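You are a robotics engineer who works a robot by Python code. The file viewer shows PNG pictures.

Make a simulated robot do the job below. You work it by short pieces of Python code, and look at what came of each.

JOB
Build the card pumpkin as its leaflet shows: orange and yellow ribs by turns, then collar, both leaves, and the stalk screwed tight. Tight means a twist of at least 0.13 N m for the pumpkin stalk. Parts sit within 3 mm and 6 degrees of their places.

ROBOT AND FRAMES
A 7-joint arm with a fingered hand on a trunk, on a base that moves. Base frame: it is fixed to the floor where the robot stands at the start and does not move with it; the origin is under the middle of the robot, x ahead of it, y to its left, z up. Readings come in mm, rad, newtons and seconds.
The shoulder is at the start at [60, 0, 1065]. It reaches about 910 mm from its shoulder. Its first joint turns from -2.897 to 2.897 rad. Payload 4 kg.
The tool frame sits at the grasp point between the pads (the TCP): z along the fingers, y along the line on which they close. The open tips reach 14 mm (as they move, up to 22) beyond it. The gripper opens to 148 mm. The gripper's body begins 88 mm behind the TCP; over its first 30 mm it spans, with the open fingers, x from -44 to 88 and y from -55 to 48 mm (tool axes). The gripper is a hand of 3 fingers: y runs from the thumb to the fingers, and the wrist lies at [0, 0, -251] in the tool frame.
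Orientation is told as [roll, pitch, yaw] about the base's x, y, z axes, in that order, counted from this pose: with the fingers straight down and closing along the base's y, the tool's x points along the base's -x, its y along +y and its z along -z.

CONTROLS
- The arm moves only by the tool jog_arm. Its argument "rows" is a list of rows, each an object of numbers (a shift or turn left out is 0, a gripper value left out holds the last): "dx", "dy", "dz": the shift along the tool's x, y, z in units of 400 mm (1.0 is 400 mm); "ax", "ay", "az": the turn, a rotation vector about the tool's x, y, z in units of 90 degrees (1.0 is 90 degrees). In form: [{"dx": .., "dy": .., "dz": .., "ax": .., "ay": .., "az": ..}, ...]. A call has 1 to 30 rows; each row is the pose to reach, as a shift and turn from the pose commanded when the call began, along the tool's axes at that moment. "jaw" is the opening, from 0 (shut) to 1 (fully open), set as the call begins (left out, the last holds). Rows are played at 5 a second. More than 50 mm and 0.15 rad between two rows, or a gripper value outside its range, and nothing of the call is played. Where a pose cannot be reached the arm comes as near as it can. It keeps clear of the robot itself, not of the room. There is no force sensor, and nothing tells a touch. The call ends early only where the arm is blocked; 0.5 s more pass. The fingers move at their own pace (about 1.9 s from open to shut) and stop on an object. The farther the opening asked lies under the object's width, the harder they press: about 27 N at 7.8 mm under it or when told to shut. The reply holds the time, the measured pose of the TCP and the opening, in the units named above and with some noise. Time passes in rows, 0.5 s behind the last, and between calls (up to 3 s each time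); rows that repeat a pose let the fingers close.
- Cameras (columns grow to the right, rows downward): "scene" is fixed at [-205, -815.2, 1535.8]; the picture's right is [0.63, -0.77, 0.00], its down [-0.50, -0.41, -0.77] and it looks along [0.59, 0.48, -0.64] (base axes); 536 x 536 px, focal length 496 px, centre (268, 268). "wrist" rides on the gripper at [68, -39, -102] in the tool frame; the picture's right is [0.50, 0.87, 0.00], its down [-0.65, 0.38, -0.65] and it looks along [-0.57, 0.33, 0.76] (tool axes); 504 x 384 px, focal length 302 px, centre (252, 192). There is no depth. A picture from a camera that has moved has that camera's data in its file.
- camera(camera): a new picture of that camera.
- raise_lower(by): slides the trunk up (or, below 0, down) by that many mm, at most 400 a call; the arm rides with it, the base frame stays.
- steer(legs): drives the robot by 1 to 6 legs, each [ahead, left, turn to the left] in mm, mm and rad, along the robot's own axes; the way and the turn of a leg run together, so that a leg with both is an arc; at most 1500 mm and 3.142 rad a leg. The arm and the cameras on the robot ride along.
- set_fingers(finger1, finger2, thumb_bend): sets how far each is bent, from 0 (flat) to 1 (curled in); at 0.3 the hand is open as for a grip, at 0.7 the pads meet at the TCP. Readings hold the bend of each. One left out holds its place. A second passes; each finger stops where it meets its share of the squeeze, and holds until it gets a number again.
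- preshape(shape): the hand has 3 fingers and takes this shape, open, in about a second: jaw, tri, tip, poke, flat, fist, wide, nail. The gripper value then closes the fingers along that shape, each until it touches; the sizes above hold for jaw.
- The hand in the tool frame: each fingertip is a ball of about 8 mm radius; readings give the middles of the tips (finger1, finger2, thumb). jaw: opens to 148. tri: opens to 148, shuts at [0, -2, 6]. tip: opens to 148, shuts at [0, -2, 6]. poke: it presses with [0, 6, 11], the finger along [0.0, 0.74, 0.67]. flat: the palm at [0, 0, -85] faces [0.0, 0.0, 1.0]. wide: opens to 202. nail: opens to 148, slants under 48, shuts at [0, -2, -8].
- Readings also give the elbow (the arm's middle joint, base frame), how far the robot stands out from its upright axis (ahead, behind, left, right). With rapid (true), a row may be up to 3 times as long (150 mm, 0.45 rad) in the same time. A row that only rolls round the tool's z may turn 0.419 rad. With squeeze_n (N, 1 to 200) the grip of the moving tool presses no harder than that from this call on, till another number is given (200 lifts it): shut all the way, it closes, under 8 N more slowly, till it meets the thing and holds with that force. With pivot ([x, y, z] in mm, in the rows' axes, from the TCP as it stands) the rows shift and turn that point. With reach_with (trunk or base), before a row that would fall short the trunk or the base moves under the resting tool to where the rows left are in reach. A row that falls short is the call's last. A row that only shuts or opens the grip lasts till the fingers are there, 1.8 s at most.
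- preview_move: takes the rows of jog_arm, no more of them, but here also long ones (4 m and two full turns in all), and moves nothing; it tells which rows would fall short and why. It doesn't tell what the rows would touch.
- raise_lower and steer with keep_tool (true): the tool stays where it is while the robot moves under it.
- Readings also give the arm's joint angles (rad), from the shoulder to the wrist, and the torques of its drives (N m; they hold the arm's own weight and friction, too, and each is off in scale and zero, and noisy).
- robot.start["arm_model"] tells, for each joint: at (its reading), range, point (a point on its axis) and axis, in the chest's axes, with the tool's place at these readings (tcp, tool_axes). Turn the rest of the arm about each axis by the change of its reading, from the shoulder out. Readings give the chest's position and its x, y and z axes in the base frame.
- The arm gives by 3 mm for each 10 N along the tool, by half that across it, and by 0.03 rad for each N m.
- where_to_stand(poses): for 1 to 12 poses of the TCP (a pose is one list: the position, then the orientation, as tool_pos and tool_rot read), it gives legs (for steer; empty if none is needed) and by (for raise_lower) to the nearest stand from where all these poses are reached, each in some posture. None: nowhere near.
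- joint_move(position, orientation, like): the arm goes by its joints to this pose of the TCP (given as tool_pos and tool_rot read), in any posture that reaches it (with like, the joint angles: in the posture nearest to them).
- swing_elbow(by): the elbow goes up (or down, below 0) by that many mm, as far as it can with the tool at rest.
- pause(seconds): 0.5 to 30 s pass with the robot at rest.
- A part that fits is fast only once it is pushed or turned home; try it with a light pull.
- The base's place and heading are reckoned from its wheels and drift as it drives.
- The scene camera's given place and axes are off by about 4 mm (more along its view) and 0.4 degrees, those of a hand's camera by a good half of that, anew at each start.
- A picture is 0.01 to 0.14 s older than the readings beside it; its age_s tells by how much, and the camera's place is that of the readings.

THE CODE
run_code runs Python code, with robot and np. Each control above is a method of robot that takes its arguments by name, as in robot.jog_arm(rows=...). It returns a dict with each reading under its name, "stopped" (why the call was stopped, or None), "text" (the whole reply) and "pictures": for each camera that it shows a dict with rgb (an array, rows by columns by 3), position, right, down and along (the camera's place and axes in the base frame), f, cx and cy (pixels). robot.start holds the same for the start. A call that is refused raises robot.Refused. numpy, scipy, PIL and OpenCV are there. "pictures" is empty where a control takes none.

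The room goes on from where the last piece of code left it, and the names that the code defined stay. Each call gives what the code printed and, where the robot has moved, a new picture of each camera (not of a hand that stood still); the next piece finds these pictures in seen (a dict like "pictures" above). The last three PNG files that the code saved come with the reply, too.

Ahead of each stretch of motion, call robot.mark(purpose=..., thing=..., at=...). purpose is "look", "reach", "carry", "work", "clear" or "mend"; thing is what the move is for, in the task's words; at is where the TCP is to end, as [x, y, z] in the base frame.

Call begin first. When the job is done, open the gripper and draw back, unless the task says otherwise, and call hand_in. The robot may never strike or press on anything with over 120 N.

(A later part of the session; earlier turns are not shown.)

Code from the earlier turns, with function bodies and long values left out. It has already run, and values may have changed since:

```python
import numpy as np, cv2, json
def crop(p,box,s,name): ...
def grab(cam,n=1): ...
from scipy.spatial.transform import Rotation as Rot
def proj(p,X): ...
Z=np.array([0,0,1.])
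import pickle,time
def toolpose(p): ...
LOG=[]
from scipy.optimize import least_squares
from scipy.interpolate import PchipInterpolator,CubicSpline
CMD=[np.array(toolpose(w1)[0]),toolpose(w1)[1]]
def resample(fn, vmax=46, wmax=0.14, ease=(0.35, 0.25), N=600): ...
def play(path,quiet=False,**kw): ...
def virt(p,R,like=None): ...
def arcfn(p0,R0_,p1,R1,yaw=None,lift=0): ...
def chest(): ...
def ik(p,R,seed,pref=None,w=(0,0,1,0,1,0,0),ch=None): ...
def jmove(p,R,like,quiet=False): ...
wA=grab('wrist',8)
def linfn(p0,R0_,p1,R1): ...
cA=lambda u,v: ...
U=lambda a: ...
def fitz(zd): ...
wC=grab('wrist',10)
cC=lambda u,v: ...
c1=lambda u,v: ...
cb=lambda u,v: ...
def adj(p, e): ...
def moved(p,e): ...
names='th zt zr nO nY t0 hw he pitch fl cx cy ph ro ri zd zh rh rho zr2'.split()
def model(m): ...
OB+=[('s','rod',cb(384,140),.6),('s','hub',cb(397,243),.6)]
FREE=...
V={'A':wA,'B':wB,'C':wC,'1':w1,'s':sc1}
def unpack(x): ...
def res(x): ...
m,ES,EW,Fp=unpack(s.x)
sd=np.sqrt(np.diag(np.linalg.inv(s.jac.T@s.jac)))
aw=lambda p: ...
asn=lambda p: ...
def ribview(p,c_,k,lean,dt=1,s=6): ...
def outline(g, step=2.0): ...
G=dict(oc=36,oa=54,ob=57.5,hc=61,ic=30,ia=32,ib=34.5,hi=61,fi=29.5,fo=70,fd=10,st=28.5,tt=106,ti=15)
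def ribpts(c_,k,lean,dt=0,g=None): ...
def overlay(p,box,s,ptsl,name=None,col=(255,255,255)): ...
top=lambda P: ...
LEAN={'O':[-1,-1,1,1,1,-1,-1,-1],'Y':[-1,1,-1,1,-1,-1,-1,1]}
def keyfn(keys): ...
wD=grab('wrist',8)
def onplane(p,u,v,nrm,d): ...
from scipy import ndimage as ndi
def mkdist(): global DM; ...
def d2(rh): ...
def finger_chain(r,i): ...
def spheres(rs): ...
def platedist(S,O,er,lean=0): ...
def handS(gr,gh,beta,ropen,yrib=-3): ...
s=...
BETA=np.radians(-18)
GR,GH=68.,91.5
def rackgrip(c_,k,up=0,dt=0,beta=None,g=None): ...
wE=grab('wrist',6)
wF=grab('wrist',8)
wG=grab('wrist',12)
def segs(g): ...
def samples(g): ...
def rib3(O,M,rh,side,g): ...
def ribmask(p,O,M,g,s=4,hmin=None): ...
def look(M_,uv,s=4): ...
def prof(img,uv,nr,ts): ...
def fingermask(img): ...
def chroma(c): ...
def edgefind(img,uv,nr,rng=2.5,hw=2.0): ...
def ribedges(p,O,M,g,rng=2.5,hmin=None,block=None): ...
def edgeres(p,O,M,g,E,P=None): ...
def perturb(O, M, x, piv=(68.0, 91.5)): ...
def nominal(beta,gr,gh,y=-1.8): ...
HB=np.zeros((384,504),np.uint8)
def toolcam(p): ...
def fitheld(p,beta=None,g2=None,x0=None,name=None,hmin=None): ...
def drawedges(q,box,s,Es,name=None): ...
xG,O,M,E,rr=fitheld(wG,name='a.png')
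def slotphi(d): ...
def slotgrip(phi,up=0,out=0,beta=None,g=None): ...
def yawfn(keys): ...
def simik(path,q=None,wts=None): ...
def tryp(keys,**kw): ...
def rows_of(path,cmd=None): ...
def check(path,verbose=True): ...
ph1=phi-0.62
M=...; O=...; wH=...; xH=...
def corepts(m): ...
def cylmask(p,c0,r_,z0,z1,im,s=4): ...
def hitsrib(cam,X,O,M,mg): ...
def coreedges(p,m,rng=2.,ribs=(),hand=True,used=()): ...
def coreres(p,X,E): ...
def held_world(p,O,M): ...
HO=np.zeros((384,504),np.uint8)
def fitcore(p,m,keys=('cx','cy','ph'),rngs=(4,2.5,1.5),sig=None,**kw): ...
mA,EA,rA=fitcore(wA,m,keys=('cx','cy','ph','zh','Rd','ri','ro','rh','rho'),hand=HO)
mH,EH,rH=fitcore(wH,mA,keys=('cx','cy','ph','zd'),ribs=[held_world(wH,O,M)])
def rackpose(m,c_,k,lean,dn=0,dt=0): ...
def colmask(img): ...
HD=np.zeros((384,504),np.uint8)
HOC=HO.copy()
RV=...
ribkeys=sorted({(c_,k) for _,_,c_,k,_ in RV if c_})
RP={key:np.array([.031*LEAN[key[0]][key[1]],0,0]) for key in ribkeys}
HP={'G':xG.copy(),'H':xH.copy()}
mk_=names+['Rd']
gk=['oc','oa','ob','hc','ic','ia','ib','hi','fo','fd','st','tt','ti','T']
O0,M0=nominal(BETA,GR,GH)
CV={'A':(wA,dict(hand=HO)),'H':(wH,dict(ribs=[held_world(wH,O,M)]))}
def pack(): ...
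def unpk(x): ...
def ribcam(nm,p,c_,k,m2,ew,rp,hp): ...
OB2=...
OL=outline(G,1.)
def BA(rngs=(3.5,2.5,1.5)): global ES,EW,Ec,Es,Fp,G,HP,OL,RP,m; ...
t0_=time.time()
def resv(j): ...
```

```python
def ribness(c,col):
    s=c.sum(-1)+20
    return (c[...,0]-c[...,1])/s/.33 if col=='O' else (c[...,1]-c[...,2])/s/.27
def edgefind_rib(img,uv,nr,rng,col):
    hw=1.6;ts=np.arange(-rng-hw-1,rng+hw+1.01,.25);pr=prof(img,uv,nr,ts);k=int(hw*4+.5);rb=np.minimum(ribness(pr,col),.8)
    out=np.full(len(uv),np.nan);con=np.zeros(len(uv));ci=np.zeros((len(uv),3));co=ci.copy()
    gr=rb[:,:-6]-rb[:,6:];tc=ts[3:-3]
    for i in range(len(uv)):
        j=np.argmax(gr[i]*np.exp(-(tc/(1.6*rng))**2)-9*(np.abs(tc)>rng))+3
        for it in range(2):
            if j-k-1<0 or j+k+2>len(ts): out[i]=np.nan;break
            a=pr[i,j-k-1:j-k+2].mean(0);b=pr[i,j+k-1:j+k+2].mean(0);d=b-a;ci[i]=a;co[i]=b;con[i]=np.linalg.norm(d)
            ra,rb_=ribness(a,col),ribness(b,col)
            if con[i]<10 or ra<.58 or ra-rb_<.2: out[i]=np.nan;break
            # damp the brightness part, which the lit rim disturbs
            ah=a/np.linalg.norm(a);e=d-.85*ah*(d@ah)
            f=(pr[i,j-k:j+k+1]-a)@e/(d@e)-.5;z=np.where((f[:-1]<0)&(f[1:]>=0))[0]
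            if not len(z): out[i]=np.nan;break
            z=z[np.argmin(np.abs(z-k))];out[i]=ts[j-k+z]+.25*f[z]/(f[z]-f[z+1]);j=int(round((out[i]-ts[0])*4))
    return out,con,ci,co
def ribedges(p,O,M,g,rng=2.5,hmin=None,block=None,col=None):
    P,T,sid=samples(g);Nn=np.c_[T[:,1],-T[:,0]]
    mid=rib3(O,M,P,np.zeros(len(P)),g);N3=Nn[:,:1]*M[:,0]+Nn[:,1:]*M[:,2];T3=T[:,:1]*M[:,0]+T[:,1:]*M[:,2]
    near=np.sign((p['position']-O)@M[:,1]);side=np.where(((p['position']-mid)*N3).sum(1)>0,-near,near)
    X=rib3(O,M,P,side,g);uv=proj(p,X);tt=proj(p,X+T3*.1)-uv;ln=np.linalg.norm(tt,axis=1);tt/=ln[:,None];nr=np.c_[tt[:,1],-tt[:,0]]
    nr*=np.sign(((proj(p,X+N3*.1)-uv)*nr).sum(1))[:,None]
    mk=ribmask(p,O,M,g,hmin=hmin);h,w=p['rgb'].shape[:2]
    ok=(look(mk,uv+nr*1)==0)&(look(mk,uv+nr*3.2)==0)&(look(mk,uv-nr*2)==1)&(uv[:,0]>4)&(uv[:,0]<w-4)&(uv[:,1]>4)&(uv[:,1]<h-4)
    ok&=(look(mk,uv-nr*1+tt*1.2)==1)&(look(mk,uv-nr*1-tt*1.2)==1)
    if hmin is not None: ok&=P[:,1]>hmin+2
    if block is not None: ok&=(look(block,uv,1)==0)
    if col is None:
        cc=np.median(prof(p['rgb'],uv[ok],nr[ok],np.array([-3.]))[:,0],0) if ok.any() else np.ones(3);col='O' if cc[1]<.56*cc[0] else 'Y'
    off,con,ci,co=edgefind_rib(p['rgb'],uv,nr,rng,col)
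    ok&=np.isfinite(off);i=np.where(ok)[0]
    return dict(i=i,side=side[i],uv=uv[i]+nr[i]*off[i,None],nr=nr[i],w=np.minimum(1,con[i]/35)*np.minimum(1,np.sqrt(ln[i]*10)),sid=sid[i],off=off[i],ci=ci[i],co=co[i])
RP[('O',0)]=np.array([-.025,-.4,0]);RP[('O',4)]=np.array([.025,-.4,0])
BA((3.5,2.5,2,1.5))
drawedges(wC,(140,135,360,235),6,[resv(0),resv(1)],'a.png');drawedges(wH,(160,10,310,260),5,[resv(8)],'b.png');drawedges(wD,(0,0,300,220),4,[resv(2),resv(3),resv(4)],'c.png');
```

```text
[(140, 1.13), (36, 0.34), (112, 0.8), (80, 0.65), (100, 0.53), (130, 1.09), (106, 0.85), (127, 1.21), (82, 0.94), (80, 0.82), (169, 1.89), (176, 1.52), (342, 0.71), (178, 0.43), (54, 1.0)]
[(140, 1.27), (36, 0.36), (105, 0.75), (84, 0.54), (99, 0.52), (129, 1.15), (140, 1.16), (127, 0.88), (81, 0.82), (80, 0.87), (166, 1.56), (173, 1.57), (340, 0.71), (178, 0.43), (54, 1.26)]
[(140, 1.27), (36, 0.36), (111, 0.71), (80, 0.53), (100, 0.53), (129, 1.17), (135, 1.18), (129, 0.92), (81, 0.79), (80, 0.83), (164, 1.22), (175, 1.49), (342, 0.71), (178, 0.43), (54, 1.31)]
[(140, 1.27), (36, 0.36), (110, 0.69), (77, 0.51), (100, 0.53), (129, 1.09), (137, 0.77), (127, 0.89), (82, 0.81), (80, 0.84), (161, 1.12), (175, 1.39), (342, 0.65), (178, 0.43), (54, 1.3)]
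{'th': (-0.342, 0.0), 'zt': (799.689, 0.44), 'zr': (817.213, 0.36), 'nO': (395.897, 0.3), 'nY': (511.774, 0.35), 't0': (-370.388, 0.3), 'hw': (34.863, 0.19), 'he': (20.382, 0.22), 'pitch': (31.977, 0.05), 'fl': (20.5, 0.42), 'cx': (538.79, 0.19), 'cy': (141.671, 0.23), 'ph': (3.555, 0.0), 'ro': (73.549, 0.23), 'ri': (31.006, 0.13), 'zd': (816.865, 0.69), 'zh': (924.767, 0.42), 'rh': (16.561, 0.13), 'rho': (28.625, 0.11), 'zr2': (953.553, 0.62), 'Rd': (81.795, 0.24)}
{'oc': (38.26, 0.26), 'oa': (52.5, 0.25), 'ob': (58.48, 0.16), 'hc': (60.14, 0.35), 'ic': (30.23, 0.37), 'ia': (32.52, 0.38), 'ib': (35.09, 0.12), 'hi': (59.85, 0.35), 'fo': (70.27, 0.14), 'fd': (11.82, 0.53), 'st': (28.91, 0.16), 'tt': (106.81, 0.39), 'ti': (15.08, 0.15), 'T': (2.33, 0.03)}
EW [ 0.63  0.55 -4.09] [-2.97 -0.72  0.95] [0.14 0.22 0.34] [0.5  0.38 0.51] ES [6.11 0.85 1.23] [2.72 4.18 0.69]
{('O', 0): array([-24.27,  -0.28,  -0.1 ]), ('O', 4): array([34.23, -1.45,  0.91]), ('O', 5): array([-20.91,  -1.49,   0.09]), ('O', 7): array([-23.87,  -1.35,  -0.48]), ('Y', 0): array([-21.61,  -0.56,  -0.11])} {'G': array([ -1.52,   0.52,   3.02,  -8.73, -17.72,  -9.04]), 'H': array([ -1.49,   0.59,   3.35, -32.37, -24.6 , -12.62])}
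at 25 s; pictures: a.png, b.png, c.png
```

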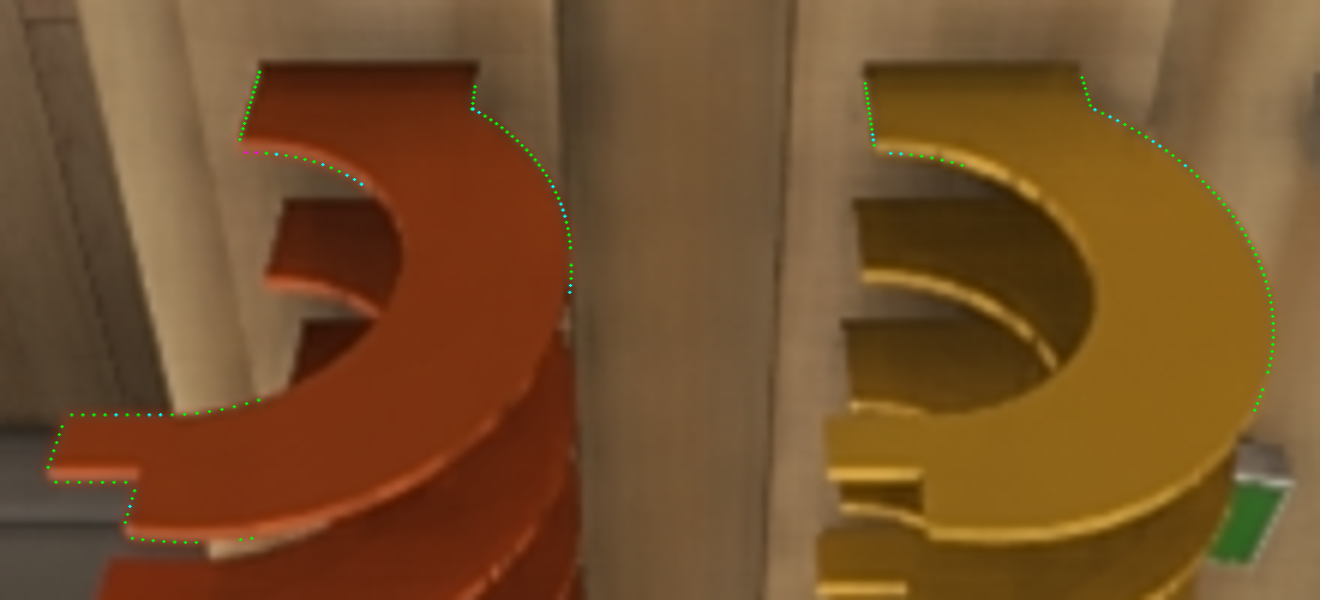

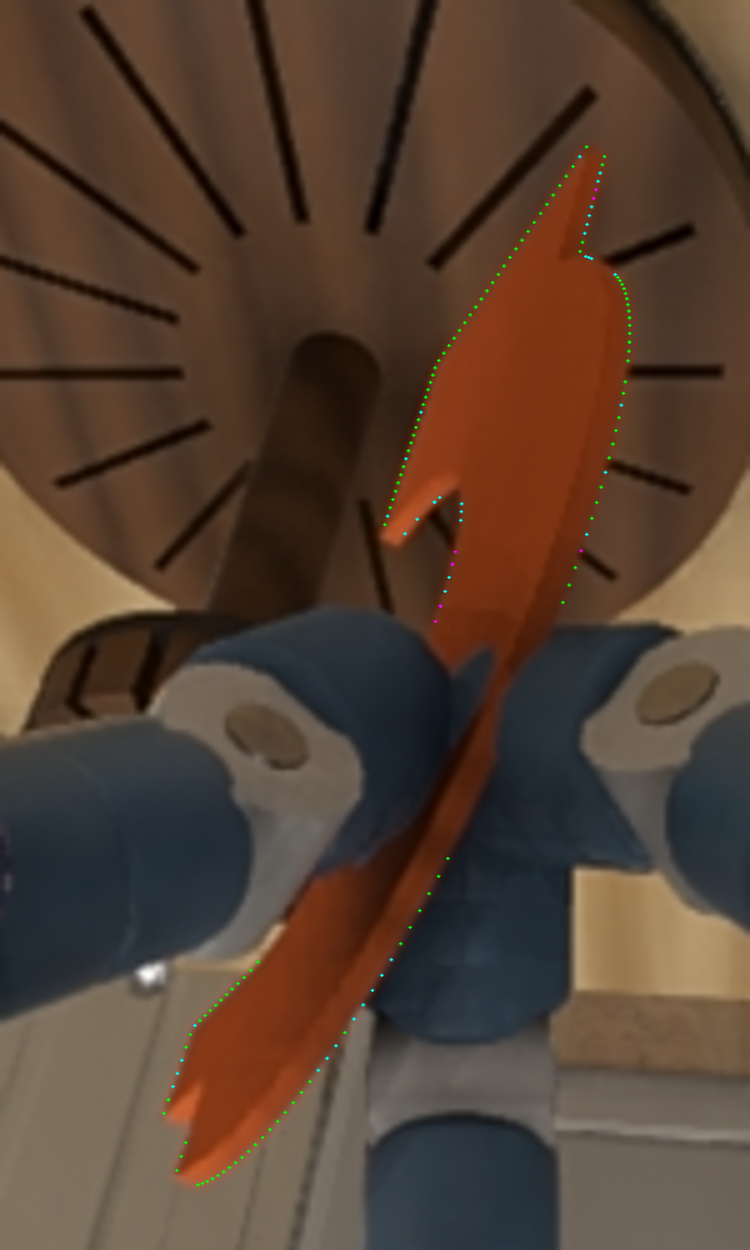

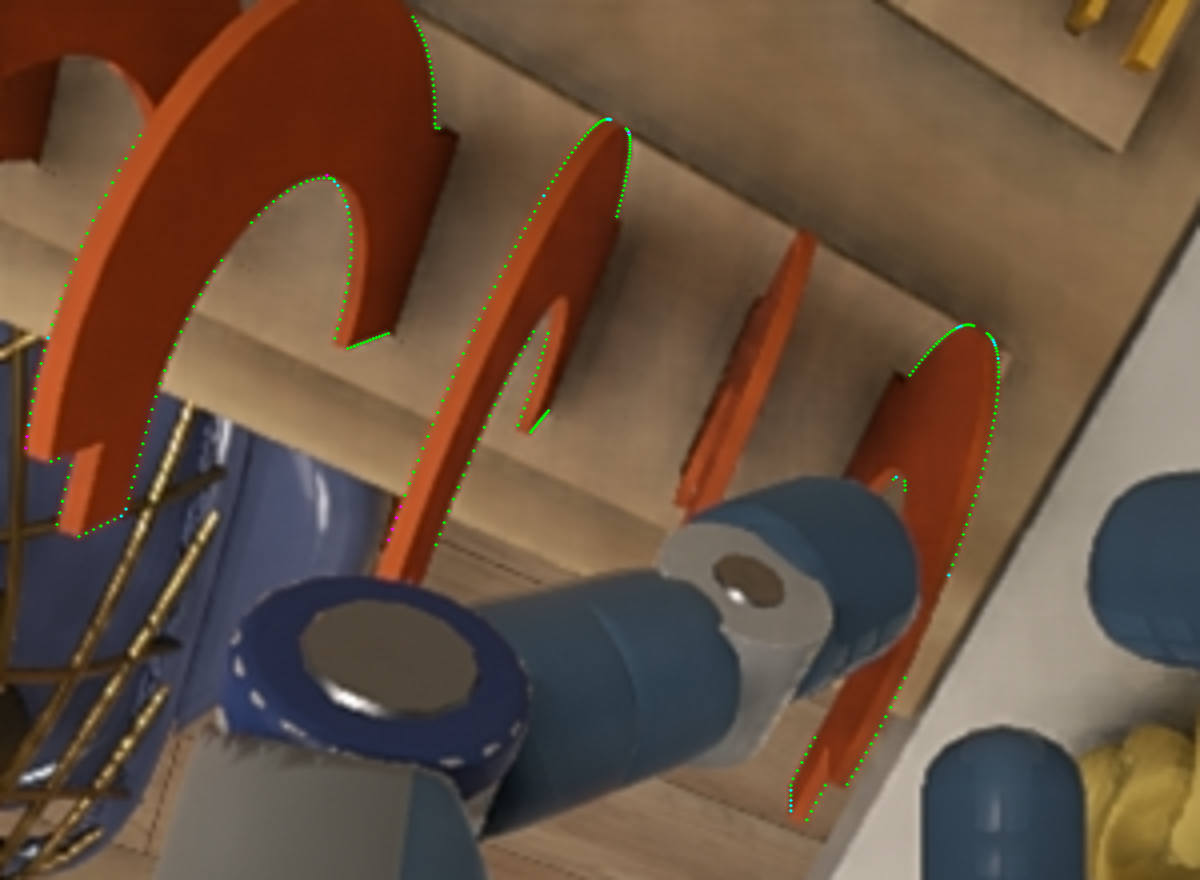

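```python
DAMP=.4
def edgefind_rib(img,uv,nr,rng,col):
    hw=1.6;ts=np.arange(-rng-hw-1,rng+hw+1.01,.25);pr=prof(img,uv,nr,ts);k=int(hw*4+.5);rb=np.minimum(ribness(pr,col),.8)
    out=np.full(len(uv),np.nan);con=np.zeros(len(uv));ci=np.zeros((len(uv),3));co=ci.copy()
    gr=rb[:,:-6]-rb[:,6:];tc=ts[3:-3]
    for i in range(len(uv)):
        j=np.argmax(gr[i]*np.exp(-(tc/(1.6*rng))**2)-9*(np.abs(tc)>rng))+3
        for it in range(2):
            if j-k-1<0 or j+k+2>len(ts): out[i]=np.nan;break
            a=pr[i,j-k-1:j-k+2].mean(0);b=pr[i,j+k-1:j+k+2].mean(0);d=b-a;ci[i]=a;co[i]=b;con[i]=np.linalg.norm(d)
            ra,rb_=ribness(a,col),ribness(b,col)
            if con[i]<10 or ra<.58 or ra-rb_<.2: out[i]=np.nan;break
            ah=a/np.linalg.norm(a);e=d-DAMP*ah*(d@ah)
            f=(pr[i,j-k:j+k+1]-a)@e/(d@e)-.5;z=np.where((f[:-1]<0)&(f[1:]>=0))[0]
            if not len(z): out[i]=np.nan;break
            z=z[np.argmin(np.abs(z-k))];out[i]=ts[j-k+z]+.25*f[z]/(f[z]-f[z+1]);j=int(round((out[i]-ts[0])*4))
    return out,con,ci,co
for DAMP in (0,.4,.85):
    for w_ in (wG,wH):
        x,O,M,E,rr=fitheld(w_,x0=HP['H']);print(DAMP,x[:3],x[3:]*1e3,len(rr),np.median(np.abs(rr)))
DAMP=.3
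ROFF=(m['ri']+m['ro'])/2-(G['fi']+G['fo'])/2
def seatpose(mm,phi,up=0,out=0,side=0,pitch=0):
    # rib pose in the world; pitch>0 leans the top outward about the foot's outer corner
    e=U(np.array(phi));s_=np.cross(Z,e);M=np.stack([e,s_,Z],1);O=np.array([mm['cx'],mm['cy'],mm['zd']+up])+(ROFF+out)*e+side*s_
    if pitch:
        c0=O+G['fo']*e-G['fd']*Z;R=Rot.from_rotvec(s_*pitch).as_matrix();O=c0+R@(O-c0);M=R@M
    return O,M
def tool_for(Ow,Mw,O,M):
    R=Mw@M.T;return Ow-R@O,R
def slotrel(mm,phi,Ow,Mw):
    O0_,M0_=seatpose(mm,phi);K=np.array([[G['fi'],-G['fd']],[G['fo'],-G['fd']],[G['ti'],95.],[26.,95],[GR,GH]])
    return (rib3(Ow,Mw,K,np.zeros(5),G)-rib3(O0_,M0_,K,np.zeros(5),G))@M0_
xH,O,M,E,rr=fitheld(wH,x0=HP['H']);phi=slotphi(268)
def goalfn(mm,K,O,M):
    K=np.array(K,float);d=np.maximum(np.linalg.norm(np.diff(K[:,1:4],axis=0),axis=1),90*np.abs(np.diff(K[:,0])))**.8;s=np.r_[0,np.cumsum(d+1e-6)];sp=PchipInterpolator(s/s[-1],K)
    return lambda x:tool_for(*seatpose(mm,*sp(x)),O,M)
def blend(fn):
    # start exactly at the commanded pose
    p0,R0_=fn(0);dp=CMD[0]-p0;dr=Rot.from_matrix(CMD[1]@R0_.T).as_rotvec()
    def g(x):
        p,R=fn(x);k=(1-x)**1.5;return p+dp*k,Rot.from_rotvec(dr*k).as_matrix()@R
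    return g
path=resample(blend(goalfn(m,[(ph1,62,20,0,0),(phi-.1,36,4,0,0),(phi,19,0,0,0)],O,M)),vmax=20,ease=(.5,.25))
if check(path):
    r=play(path);wI=grab('wrist',12)
    xI,O,M,E,rr=fitheld(wI,x0=xH);Ow,Mw=held_world(wI,O,M);mI,EI,rI=fitcore(wI,m,ribs=[(Ow,Mw)])
    print(xI[:3],xI[3:]*1e3,[round(mI[k]-m[k],3) for k in('cx','cy','ph')]);print(slotrel(mI,phi,Ow,Mw))
    drawedges(wI,(130,0,330,280),5,[(E,rr),(EI,rI)],'a.png')
    p,R=toolpose(wI);print(p-CMD[0],Rot.from_matrix(R@CMD[1].T).as_rotvec()*1000)
```

```text
0 [-1.49  0.56  3.1 ] [ -8.75 -18.92  -8.76] 173 0.1031890661924236
0 [-1.19  0.69  3.49] [-33.23 -25.13 -10.77] 162 0.13565088918668722
0.4 [-1.48  0.55  3.08] [ -8.75 -18.33  -8.66] 174 0.1109447712919072
0.4 [-1.32  0.66  3.43] [-33.03 -25.37 -10.89] 162 0.1242423699439981
0.85 [-1.48  0.54  3.02] [ -8.88 -17.26  -8.7 ] 174 0.10950075139232589
0.85 [-1.51  0.56  3.29] [-32.04 -24.48 -12.64] 161 0.144335474869602
7 rows: every row is in reach | sim end [-0.45  0.71  0.3   1.68  0.09  0.53 -2.53]
t 26.4 stopped None pos [509.2, 76.2, 929.3] rot [-0.036, -0.337, 1.222] w 3.0 q [-0.466, 0.705, 0.286, 1.682, 0.105, 0.534, -2.545] chest [-49.8, -143.4, 1133.9]
[-1.12  0.74  3.71] [-38.31 -29.94  -7.94] [np.float64(-2.849), np.float64(2.46), np.float64(0.002)]
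[[ 0.98  1.76 19.58]
 [ 0.98  1.95 19.92]
 [ 0.1   2.15 19.46]
 [ 0.1   2.2  19.55]
 [ 0.13  2.38 19.9 ]]
[-0.68  1.66  0.63] [-3.64  0.39  1.68]
at 26 s; pictures: scene, wrist, a.png
```

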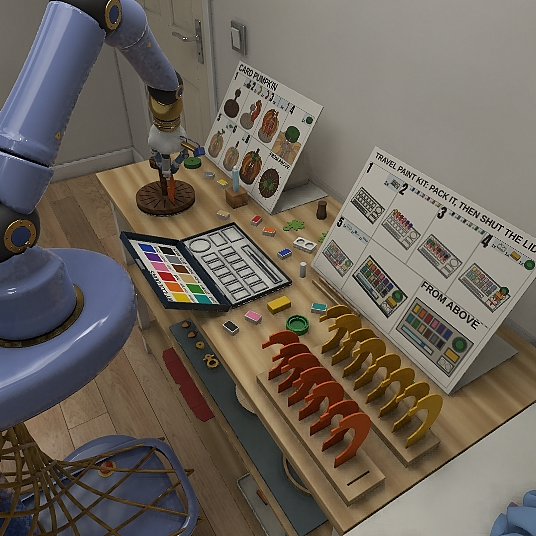

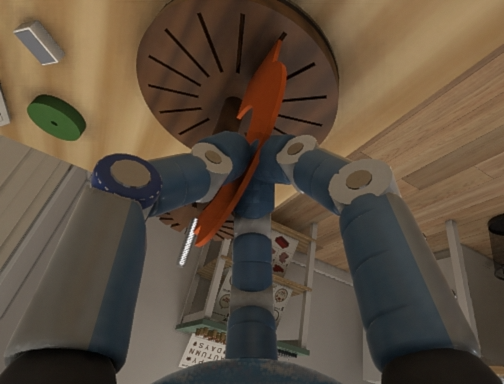

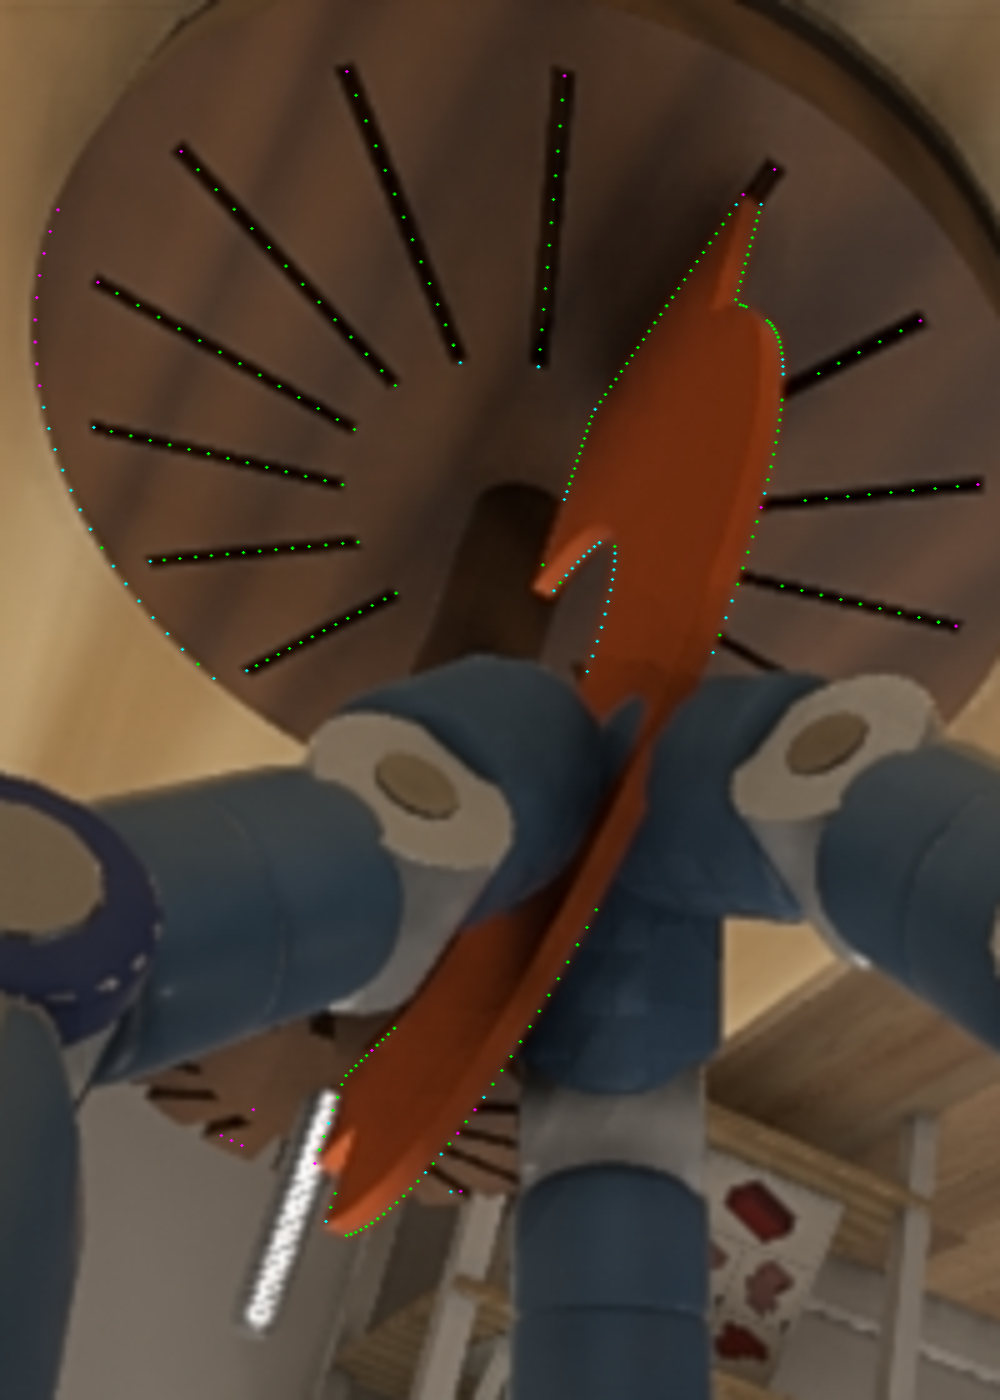

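```python
CV['I']=(wI,dict(ribs=[(Ow,Mw)]));V['I']=wI
mI,EI,rI=fitcore(wI,m,keys=('cx','cy','ph','zd'),ribs=[(Ow,Mw)])
print([round(mI[k]-m[k],3) for k in('cx','cy','ph','zd')],[(k,round(rI[EI['K']==k].std(),2)) for k in range(7) if (EI['K']==k).any()])
# core-only calibration: shape shared, each view with its own 6-dof error, to see how good the pose readings are
ck=['ph','ri','ro','zh','rh','rho']
def coreBA(views,m0,ew0,perview=(1.,.002),fixR=None,rngs=(5,3,2,1.5),init=None):
    mm=dict(m0);ew=ew0.copy();ev=np.zeros((len(views),6)) if init is None else init.copy();kk=['cx','cy','zd','Rd']+ck
    for rng in rngs:
        Ec=[coreedges(adj(adj(p,ew),e),mm,rng,**kw) for (p,kw),e in zip(views,ev)]
        def f(x,split=False):
            m2={**mm,**dict(zip(kk,x))};e0=x[len(kk):len(kk)+6];e=x[len(kk)+6:].reshape(-1,6);X=corepts(m2)[0]
            r=[coreres(adj(adj(p,e0),ei),X,E_)*E_['w']/.12 for (p,_),ei,E_ in zip(views,e,Ec)]
            r.append(np.r_[(e0-EW)/np.array([1,1,1.5,.002,.002,.002]),(e/np.repeat(perview,3)).ravel(),0 if fixR is None else (m2['Rd']-fixR)/.02])
            return r if split else np.concatenate(r)
        s=least_squares(f,np.r_[[mm[k] for k in kk],ew,ev.ravel()],loss='cauchy',f_scale=2 if rng<3 else 10,x_scale='jac',max_nfev=25)
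        mm.update(zip(kk,s.x));ew=s.x[len(kk):len(kk)+6];ev=s.x[len(kk)+6:].reshape(-1,6)
    sd=np.sqrt(np.diag(np.linalg.pinv(s.jac.T@s.jac)))
    print({k:(round(float(mm[k]),3),round(float(e),2)) for k,e in zip(kk,sd)},'\n ew',ew*[1,1,1,1e3,1e3,1e3],'\n',ev*[1,1,1,1e3,1e3,1e3],[(len(a),round(float(np.median(np.abs(a))),2)) for a in f(s.x,True)],round(s.cost))
    return mm,ew,ev,Ec
_=coreBA(list(CV.values()),m,EW,(.02,.00005))
mm,ew,ev,Ec_=coreBA(list(CV.values()),m,EW,(1.,.002))
```

```text
[np.float64(-3.166), np.float64(0.909), np.float64(0.002), np.float64(1.659)] [(0, np.float64(0.09)), (1, np.float64(0.1)), (4, np.float64(0.0)), (5, np.float64(1.76)), (6, np.float64(0.13))]
{'cx': (535.492, 0.13), 'cy': (140.068, 0.31), 'zd': (821.124, 1.17), 'Rd': (79.856, 0.13), 'ph': (3.554, 0.0), 'ri': (30.236, 0.07), 'ro': (71.823, 0.13), 'zh': (927.083, 1.15), 'rh': (16.15, 0.08), 'rho': (27.921, 0.07)} 
 ew [ 1.11  0.46 -1.42  0.17 -3.91  0.95] 
 [[-0.   -0.   -0.    0.   -0.   -0.01]
 [ 1.26  0.59  0.   -0.01  0.02 -0.02]
 [ 0.   -0.   -0.    0.01 -0.02  0.02]] [(339, 0.4), (177, 0.34), (158, 0.52), (25, 0.14)] 151
{'cx': (536.097, 1.11), 'cy': (139.614, 1.1), 'zd': (821.042, 2.43), 'Rd': (80.409, 0.71), 'ph': (3.556, 0.0), 'ri': (30.455, 0.27), 'ro': (72.309, 0.64), 'zh': (927.627, 1.73), 'rh': (16.283, 0.16), 'rho': (28.132, 0.25)} 
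 ew [ 0.58  0.8  -3.57 -0.85 -1.64 -0.49] 
 [[-0.64  0.09 -0.07  0.27 -0.38 -0.82]
 [ 0.54  0.8   0.14  1.48  1.03 -0.51]
 [ 0.03 -0.58  0.16  0.08 -1.75  0.02]] [(340, 0.4), (178, 0.31), (158, 0.37), (25, 0.26)] 115
at 26 s; pictures: none, as the robot has not moved
```

```python
mm,ew,ev,Ec_=coreBA(list(CV.values()),mm,ew,(.7,.0015),fixR=80.,rngs=(2,1.5),init=ev)
EW_old=EW.copy();EW=ew.copy();m.update({k:mm[k] for k in ['cx','cy','zd','Rd']+ck});m['zr2']=m['zh']+28.5;m['dz']=0.;m['sw']=2.6
ROFF=(m['ri']+m['ro'])/2-(G['fi']+G['fo'])/2;print(ROFF)
def corepts(m):
    X=[];T=[];K=[];I=[]
    def add(x,t_,kind,idx):
        X.append(x);T.append(np.broadcast_to(t_,x.shape));K.extend([kind]*len(x));I.extend([idx]*len(x))
    for k in range(16):
        a=m['ph']+k*np.pi/8;e=np.array([np.cos(a),np.sin(a),0]);s_=np.array([-e[1],e[0],0])
        add(np.linspace(m['ri']+3,m['ro']-3,12)[:,None]*e+m['zd']*Z,e,0,k)
        add(np.array([[m['ri']],[m['ro']]])*e+m['zd']*Z,s_,1,k)
        add(np.linspace(m['rh']+1.8,m['rho']-2,5)[:,None]*e+m['zh']*Z,e,2,k)
        add(m['rho']*e+np.linspace(m['zh']-m['hh']+2.5,m['zh']-2.5,4)[:,None]*Z,Z,3,k)
        add((m['rh']*e+m['zh']*Z)[None],s_,4,k)
        a=m['ph']+(k+np.array([.35,.5,.65]))*np.pi/8;add(m['rho']*U(a)+m['zh']*Z,U(a+np.pi/2),5,k)
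    a=np.linspace(0,2*np.pi,120,endpoint=False);add(m['Rd']*U(a)+m['zd']*Z,U(a+np.pi/2),6,-1)
    add(np.linspace(m['zh']+5,m['zr2']-4,10)[:,None]*Z,Z,7,-1)
    X=np.vstack(X);hz=X[:,2]-m['zd']
    X=X+np.c_[m['cx']+m['tx']*hz,m['cy']+m['ty']*hz,m['dz']-(X[:,0]*m['tx']+X[:,1]*m['ty'])]
    return X,np.vstack(T),np.array(K),np.array(I)
def seatpose(mm,phi,up=0,out=0,side=0,pitch=0):
    e=U(np.array(phi));s_=np.cross(Z,e);Tl=Rot.from_rotvec([-mm['ty'],mm['tx'],0]).as_matrix();M=Tl@np.stack([e,s_,Z],1)
    O=np.array([mm['cx'],mm['cy'],mm['zd']+mm['dz']])+M@[ROFF+out,side,up]
    if pitch:
        c0=O+M@[G['fo'],0,-G['fd']];R=Rot.from_rotvec(M[:,1]*pitch).as_matrix();O=c0+R@(O-c0);M=R@M
    return O,M
crop(wI,(150,190,250,280),12,'a.png')
mI,EI,rI=fitcore(wI,m,keys=('cx','cy','ph','dz','tx','ty'),sig=dict(dz=1,tx=.002,ty=.002),ribs=[(Ow,Mw)])
X,T_,K,I=corepts(mI);overlay(adj(wI,EW),(150,190,250,280),12,[X[np.isin(K,(2,4,5,7))]],'b.png',(0,255,0));
print([round(mI[k]-m[k],4) for k in('cx','cy','ph','dz','tx','ty')])
```

```text
{'cx': (535.831, 0.69), 'cy': (139.557, 0.84), 'zd': (822.133, 1.43), 'Rd': (80.0, 0.02), 'ph': (3.556, 0.0), 'ri': (30.302, 0.05), 'ro': (71.941, 0.05), 'zh': (928.198, 1.42), 'rh': (16.201, 0.07), 'rho': (27.997, 0.05)} 
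 ew [ 0.56  1.11 -2.85 -0.69 -1.8  -0.53] 
 [[-0.57  0.01  0.07  0.19 -0.31 -0.68]
 [ 0.48  0.74  0.11  1.1   1.12 -0.27]
 [ 0.03 -0.35  0.05 -0.19 -1.6   0.18]] [(339, 0.4), (177, 0.32), (157, 0.37), (25, 0.45)] 116
1.334056649159308
code31:33: RuntimeWarning: invalid value encountered in divide
  rad=X-c0;rad[:,2]=0;rad/=np.linalg.norm(rad,axis=1)[:,None];vw=p['position']-X;vh=vw.copy();vh[:,2]=0;fc=(rad*vh).sum(1)/np.linalg.norm(vh,axis=1)
[np.float64(-0.4161), np.float64(0.073), np.float64(0.0015), np.float64(0.2101), np.float64(0.0007), np.float64(0.0006)]
at 26 s; pictures: a.png, b.png
```

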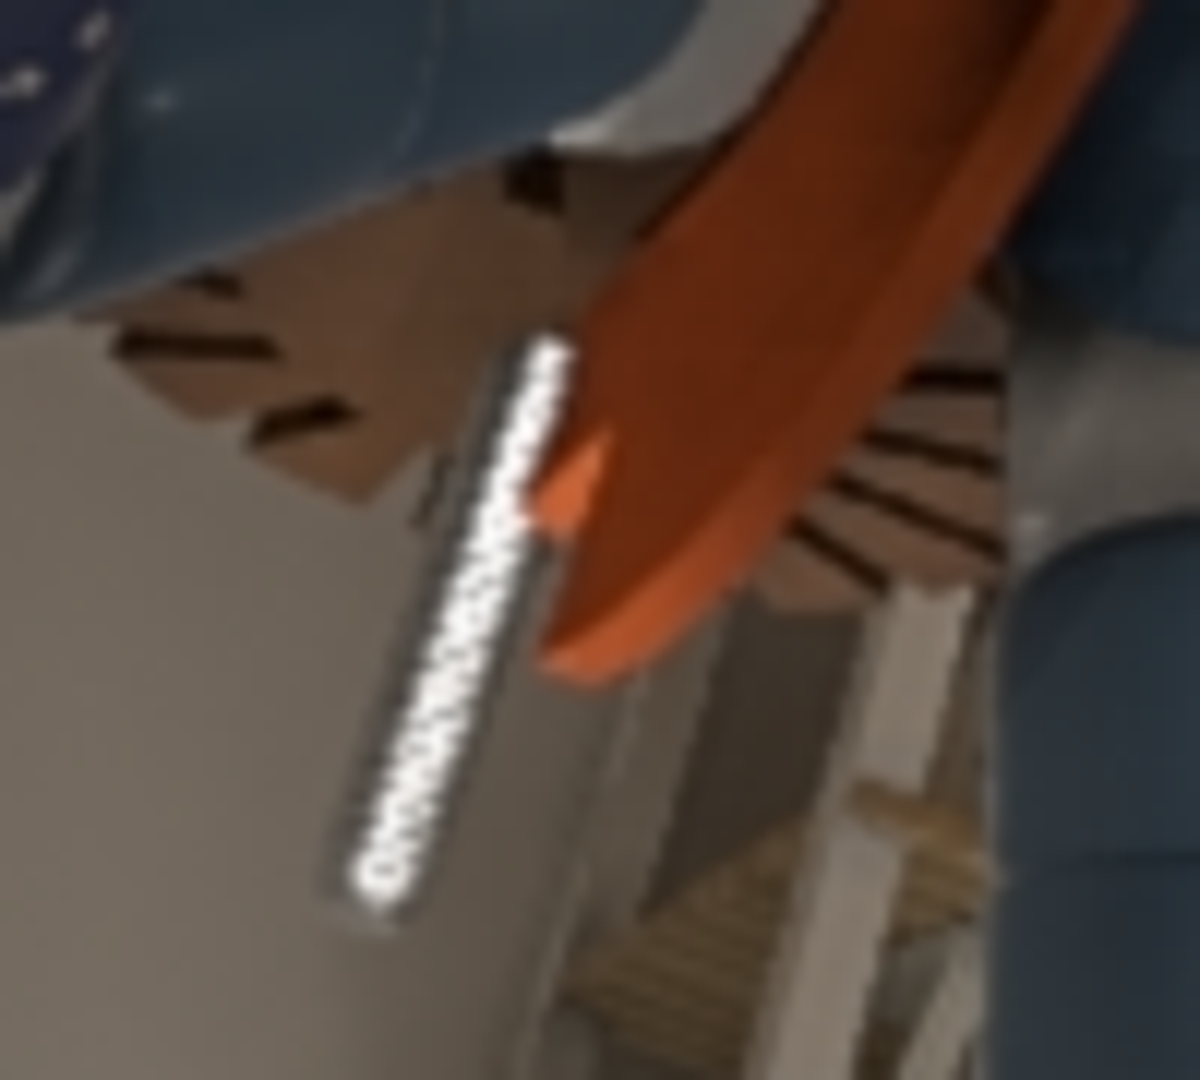

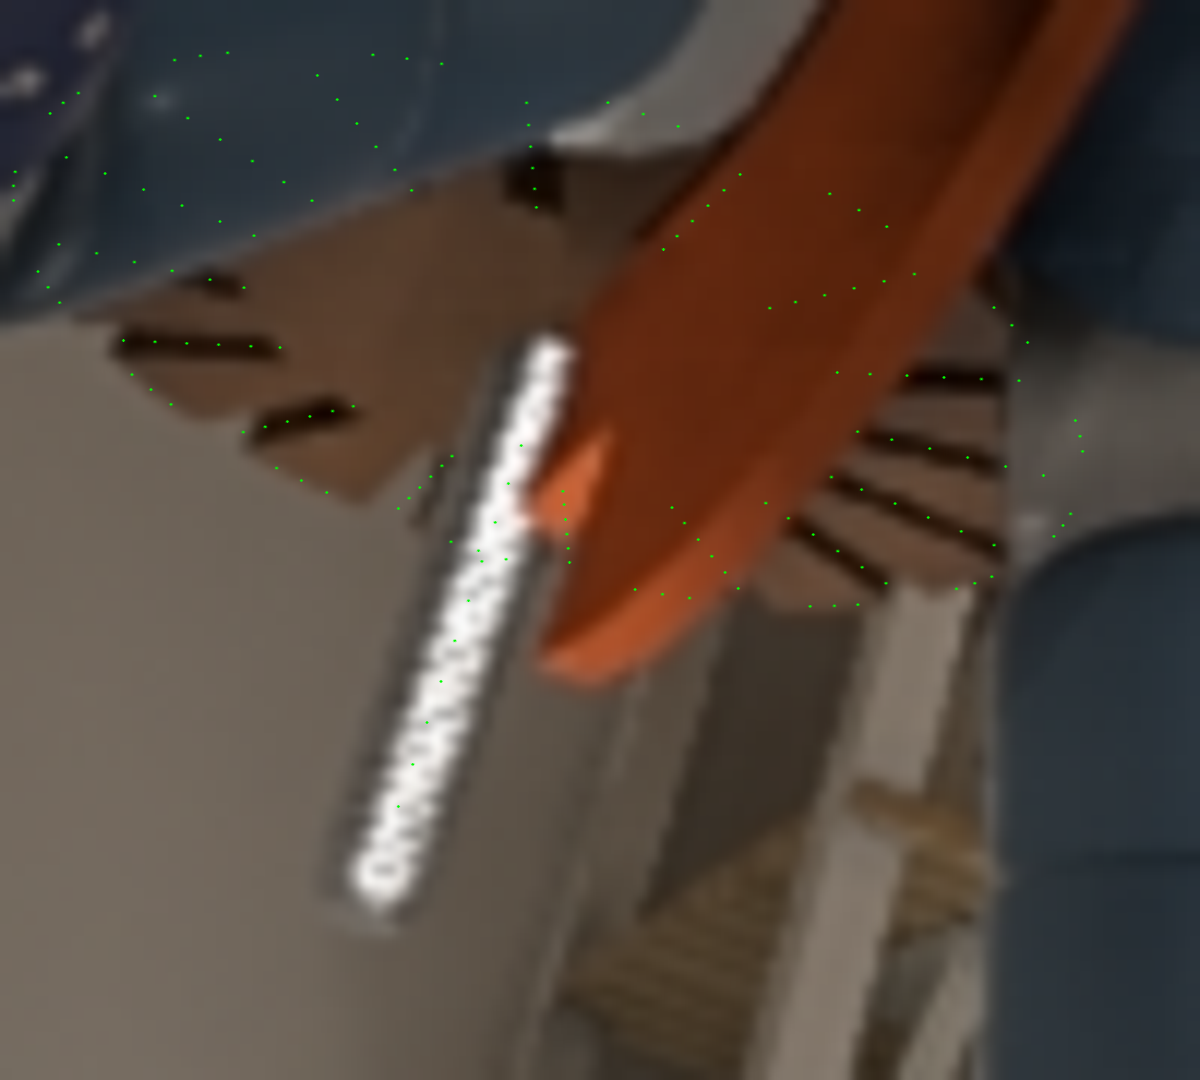

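```python
def coreedges(p,m,rng=2.,ribs=(),hand=True,used=(),placed=()):
    X,T,K,I=corepts(m);uv=proj(p,X);tt=proj(p,X+T*.1)-uv;ln=np.linalg.norm(tt,axis=1);tt/=ln[:,None];nr=np.c_[tt[:,1],-tt[:,0]]
    h,w=p['rgb'].shape[:2];c0=np.array([m['cx'],m['cy'],m['dz']]);ok=(uv[:,0]>5)&(uv[:,0]<w-5)&(uv[:,1]>5)&(uv[:,1]<h-5)&(K!=7)
    mk=np.zeros((h*4,w*4),np.uint8);cylmask(p,c0,m['rrod']+2,m['zh'],m['zr2']+2,mk);ok&=look(mk,uv)==0
    cylmask(p,c0,m['rp']+3,m['zd'],m['zh'],mk);cylmask(p,c0,m['rho']+2.5,m['zh']-m['hh']-4,m['zh']+2,mk)
    ok&=(look(mk,uv)==0)|np.isin(K,(2,3,4,5))
    rad=X-c0;rad[:,2]=0;rad/=np.linalg.norm(rad,axis=1)[:,None]+1e-9;vw=p['position']-X;vh=vw.copy();vh[:,2]=0;fc=(rad*vh).sum(1)/np.linalg.norm(vh,axis=1)
    ok&=(K!=3)|(fc>.55);ok&=(K!=2)|(fc>-.85);ok&=(K!=6)|(fc<-.15);ok&=(K!=5)|(np.abs(fc)>.3);ok&=(K!=4)|(np.abs(fc)>.6)
    ok&=~np.isin(I,used)
    blk=cv2.dilate(HB,np.ones((5,5),np.uint8)) if hand is True else (np.zeros((h,w),np.uint8) if hand is False else hand.copy())
    for O,M in ribs: blk|=cv2.dilate(ribmask(p,O,M,G,1),np.ones((7,7),np.uint8))
    ok&=look(blk,uv,1)==0
    for O,M in placed:
        for du in (0,3.2,-3.2):
            d=p['along']+p['right']*(uv[:,:1]+du*nr[:,:1]-p['cx'])/p['f']+p['down']*(uv[:,1:]+du*nr[:,1:]-p['cy'])/p['f']
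            ok&=~hitsrib(p['position'],p['position']+d*((X-p['position'])@p['along'])[:,None],O,M,.4)
    i=np.where(ok)[0];off=np.full(len(i),np.nan);wt=np.ones(len(i));wid=np.full(len(i),np.nan)
    if len(i)==0: return dict(i=i,uv=uv[i],nr=nr[i],w=wt,K=K[i],I=I[i],wid=wid)
    st=np.isin(K[i],(1,4,5,6))
    if st.any():
        o,con,_,_=edgefind(p['rgb'],uv[i[st]],nr[i[st]],rng);off[st]=o;wt[st]=np.minimum(1,con/30)*np.where(K[i[st]]==6,.6,.5)
    ts=np.arange(-12,12.01,.25);pr=prof(p['rgb'],uv[i],nr[i],ts).sum(2)/3
    pw=np.abs(((proj(p,X[i]+np.cross(Z,rad[i])*m['sw']/2)-uv[i])*nr[i]).sum(1))
    for j in np.where(~st)[0]:
        sm=ndi.gaussian_filter1d(pr[j],2+pw[j]*2);c_=np.argmin(sm+1e3*(np.abs(ts)>rng));k=int((pw[j]+1.5)*4)
        if c_-k-2<0 or c_+k+3>len(ts): continue
        a=pr[j,c_-k-2:c_-k+1].mean();b=pr[j,c_+k:c_+k+3].mean();bg=np.linspace(a,b,2*k+1);d=1-pr[j,c_-k:c_+k+1]/bg
        if d.max()<.35 or abs(a-b)>.3*max(a,b): continue
        dd=np.maximum(d-.08,0);off[j]=(dd*ts[c_-k:c_+k+1]).sum()/dd.sum();wid[j]=d.sum()*.25/pw[j]*m['sw']/2/d.max();wt[j]=min(1,d.max()*bg.mean()/25)
    g_=np.isfinite(off);i=i[g_]
    return dict(i=i,uv=uv[i]+nr[i]*off[g_,None],nr=nr[i],w=wt[g_],K=K[i],I=I[i],wid=wid[g_])
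SIG=dict(dz=1,tx=.002,ty=.002,cx=3,cy=3,ph=.01);CK=('cx','cy','ph','dz','tx','ty')
PLACED=[]   # azimuths of the ribs already in
MEAS=[]
def measure(phi,x0,beta=None,g2=None,name='a.png',N=10,hmin=None,img=None,rngs=(3.5,2.2,1.5),m0=None):
    w=img or grab('wrist',N);m0=m0 or m
    x,O,M,E,rr=fitheld(w,beta,g2,x0=x0,hmin=hmin);Ow,Mw=held_world(w,O,M)
    used=[int(np.round((a-m0['ph'])/(np.pi/8)))%16 for a in PLACED+[phi]]
    mc,Ec,rc=fitcore(w,m0,keys=CK,sig=SIG,rngs=rngs,ribs=[(Ow,Mw)],placed=[seatpose(m0,a) for a in PLACED],used=used)
    rel=slotrel(mc,phi,Ow,Mw);tp,R=toolpose(w)
    out=dict(w=w,x=x,O=O,M=M,mc=mc,rel=rel,tp=tp,R=R,cmd=(CMD[0].copy(),CMD[1].copy()),time=LOG[-1]['time_s'],E=E,rr=rr,Ec=Ec,rc=rc,phi=phi)
    print('held',x[:3],x[3:]*1e3,len(rr),round(np.median(np.abs(rr)),2),'| core',np.array([mc[k]-m[k] for k in CK])*[1,1,1e3,1,1e3,1e3],len(rc),int(np.isin(Ec['K'],(2,4,5)).sum()),round(np.median(np.abs(rc)),2),'| arm',tp-CMD[0],Rot.from_matrix(R@CMD[1].T).as_rotvec()*1e3)
    print('  out/side/up  foot in',rel[0],'foot out',rel[1],'tab',rel[2],'grip',rel[4])
    if name: drawedges(w,(130,0,330,280),4,[(E,rr),(Ec,rc)],name)
    MEAS.append(out);return out
def aim(me,up=0,out=0,side=0,pitch=0,dx=None,beta=None,g2=None,mc=None):
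    # command that puts the held rib at the given place, carrying over the arm's present error
    g2=g2 or (GR,GH);O,M=me['O'],me['M']
    if dx is not None: O,M=perturb(O,M,dx,g2)
    p,R=tool_for(*seatpose(mc or me['mc'],me['phi'],up,out,side,pitch),O,M)
    return p+me['cmd'][0]-me['tp'],me['cmd'][1]@me['R'].T@R
me=measure(phi,xI,img=wI)
CREEP=np.array([0,0,0,-.003,-.002,0])
k=aim(me,up=15.5,dx=CREEP*1.1)
r=play([linfn(*CMD,*k)(.6),k,k],quiet=True);me=measure(phi,me['x'],name='b.png');print(r['time_s'])
```

```text
held [-2.23  0.47  3.33] [-35.77 -30.55  -8.61] 158 0.15 | core [-0.44 -0.03  1.76  0.32  1.32  0.86] 168 14 0.06 | arm [-0.68  1.66  0.63] [-3.64  0.39  1.68]
  out/side/up  foot in [-3.39  0.62 13.57] foot out [-3.4   0.78 13.88] tab [-4.2   0.65 13.46] grip [-4.18  0.85 13.86]
held [-2.01  0.66  3.7 ] [-37.23 -30.28 -10.54] 161 0.16 | core [-0.29 -1.57  1.99  0.31  2.18  0.24] 164 14 0.04 | arm [ 0.01 -0.43 -0.13] [-4.19  1.1   5.02]
  out/side/up  foot in [ 0.36  0.93 15.2 ] foot out [ 0.36  0.99 15.14] tab [ 0.51  0.66 15.22] grip [ 0.51  0.75 15.14]
27.1
at 27 s; pictures: scene, wrist, a.png, b.png
```

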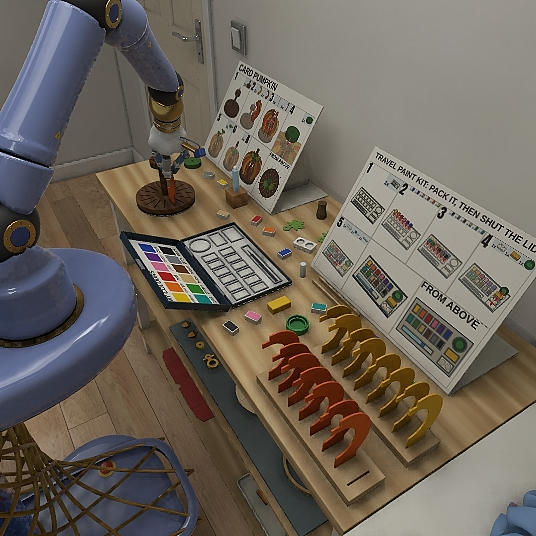

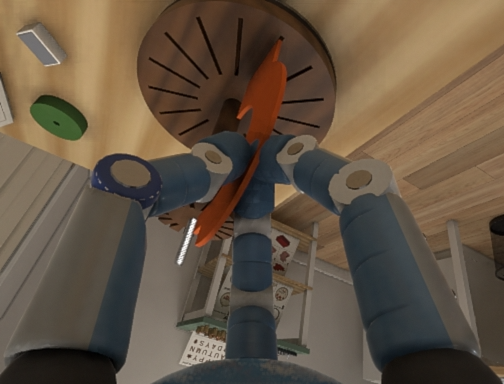

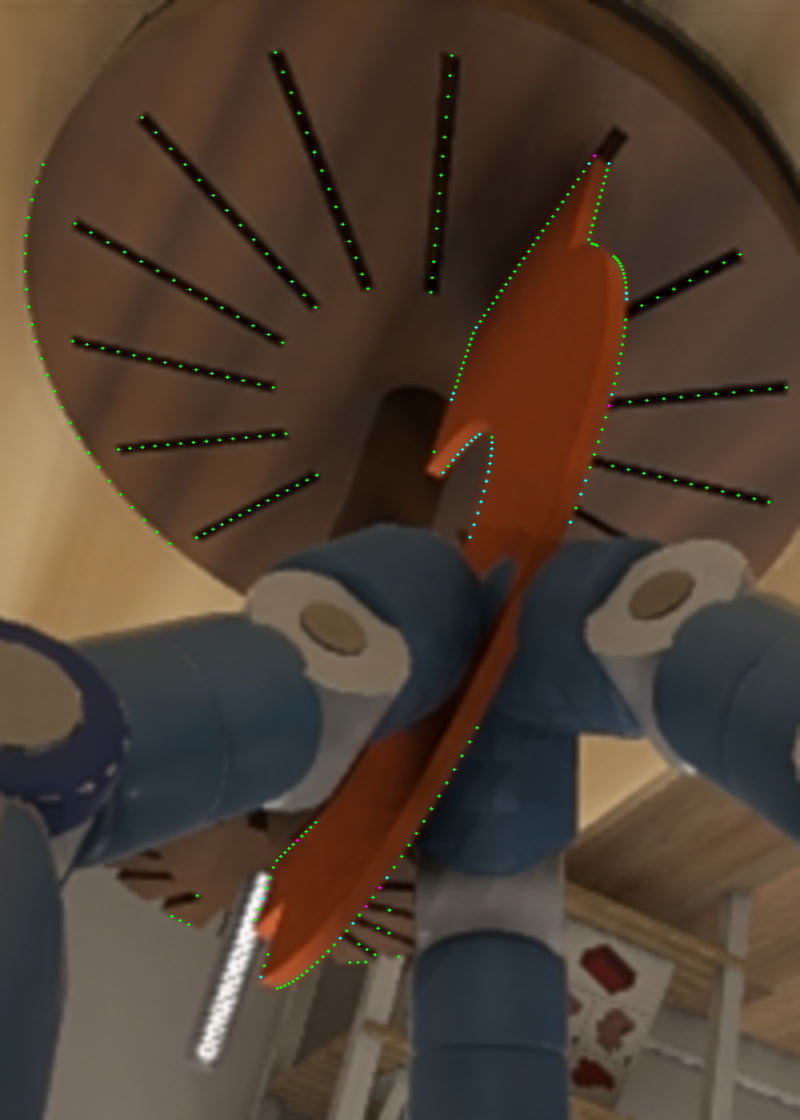

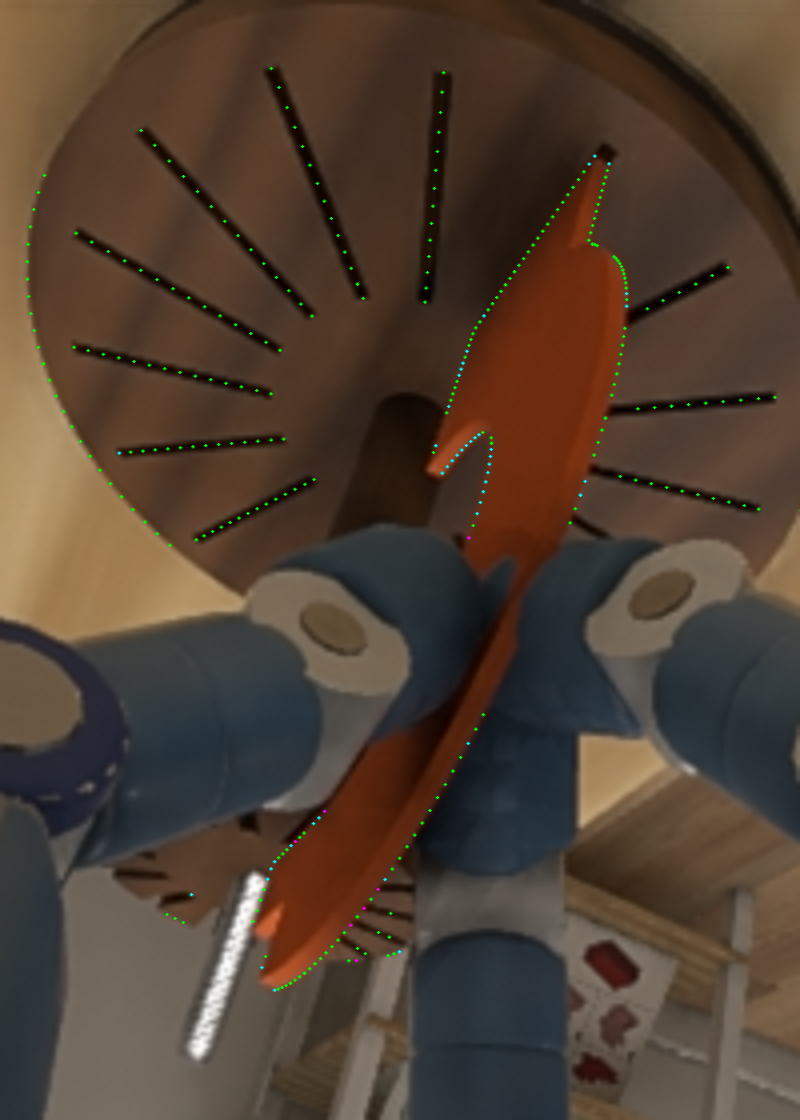

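```python
k=aim(me,up=14.2,dx=CREEP*.5)
r=play([k],quiet=True);me=measure(phi,me['x'],name='b.png');print(r['time_s'],r['joint angles'],r['text'][:200])
```

```text
held [-1.94  0.66  3.68] [-37.27 -28.74  -9.8 ] 156 0.18 | core [-0.53  0.37  0.61 -0.96 -1.64  0.88] 165 15 0.05 | arm [-0.76  1.47 -1.05] [-4.76 -3.48  5.07]
  out/side/up  foot in [-0.09  0.12 14.69] foot out [-0.09  0.15 14.58] tab [ 0.22 -0.12 14.73] grip [ 0.21 -0.07 14.58]
28.2 [-0.449, 0.695, 0.297, 1.707, 0.11, 0.515, -2.555] time_s: 28.2
tool_pos: [506.0, 72.0, 929.2]
tool_rot: [-0.042, -0.344, 1.223]
width: 3.0
shape: jaw
bend: [0.71, 0.71, 0.69]
fingertips: [[5.2, 4.4, 5.3], [-5.0, 3.2, 3.5], [-0.4, -7.9, 5.0]]
joint an
at 28 s; pictures: scene, wrist, b.png
```

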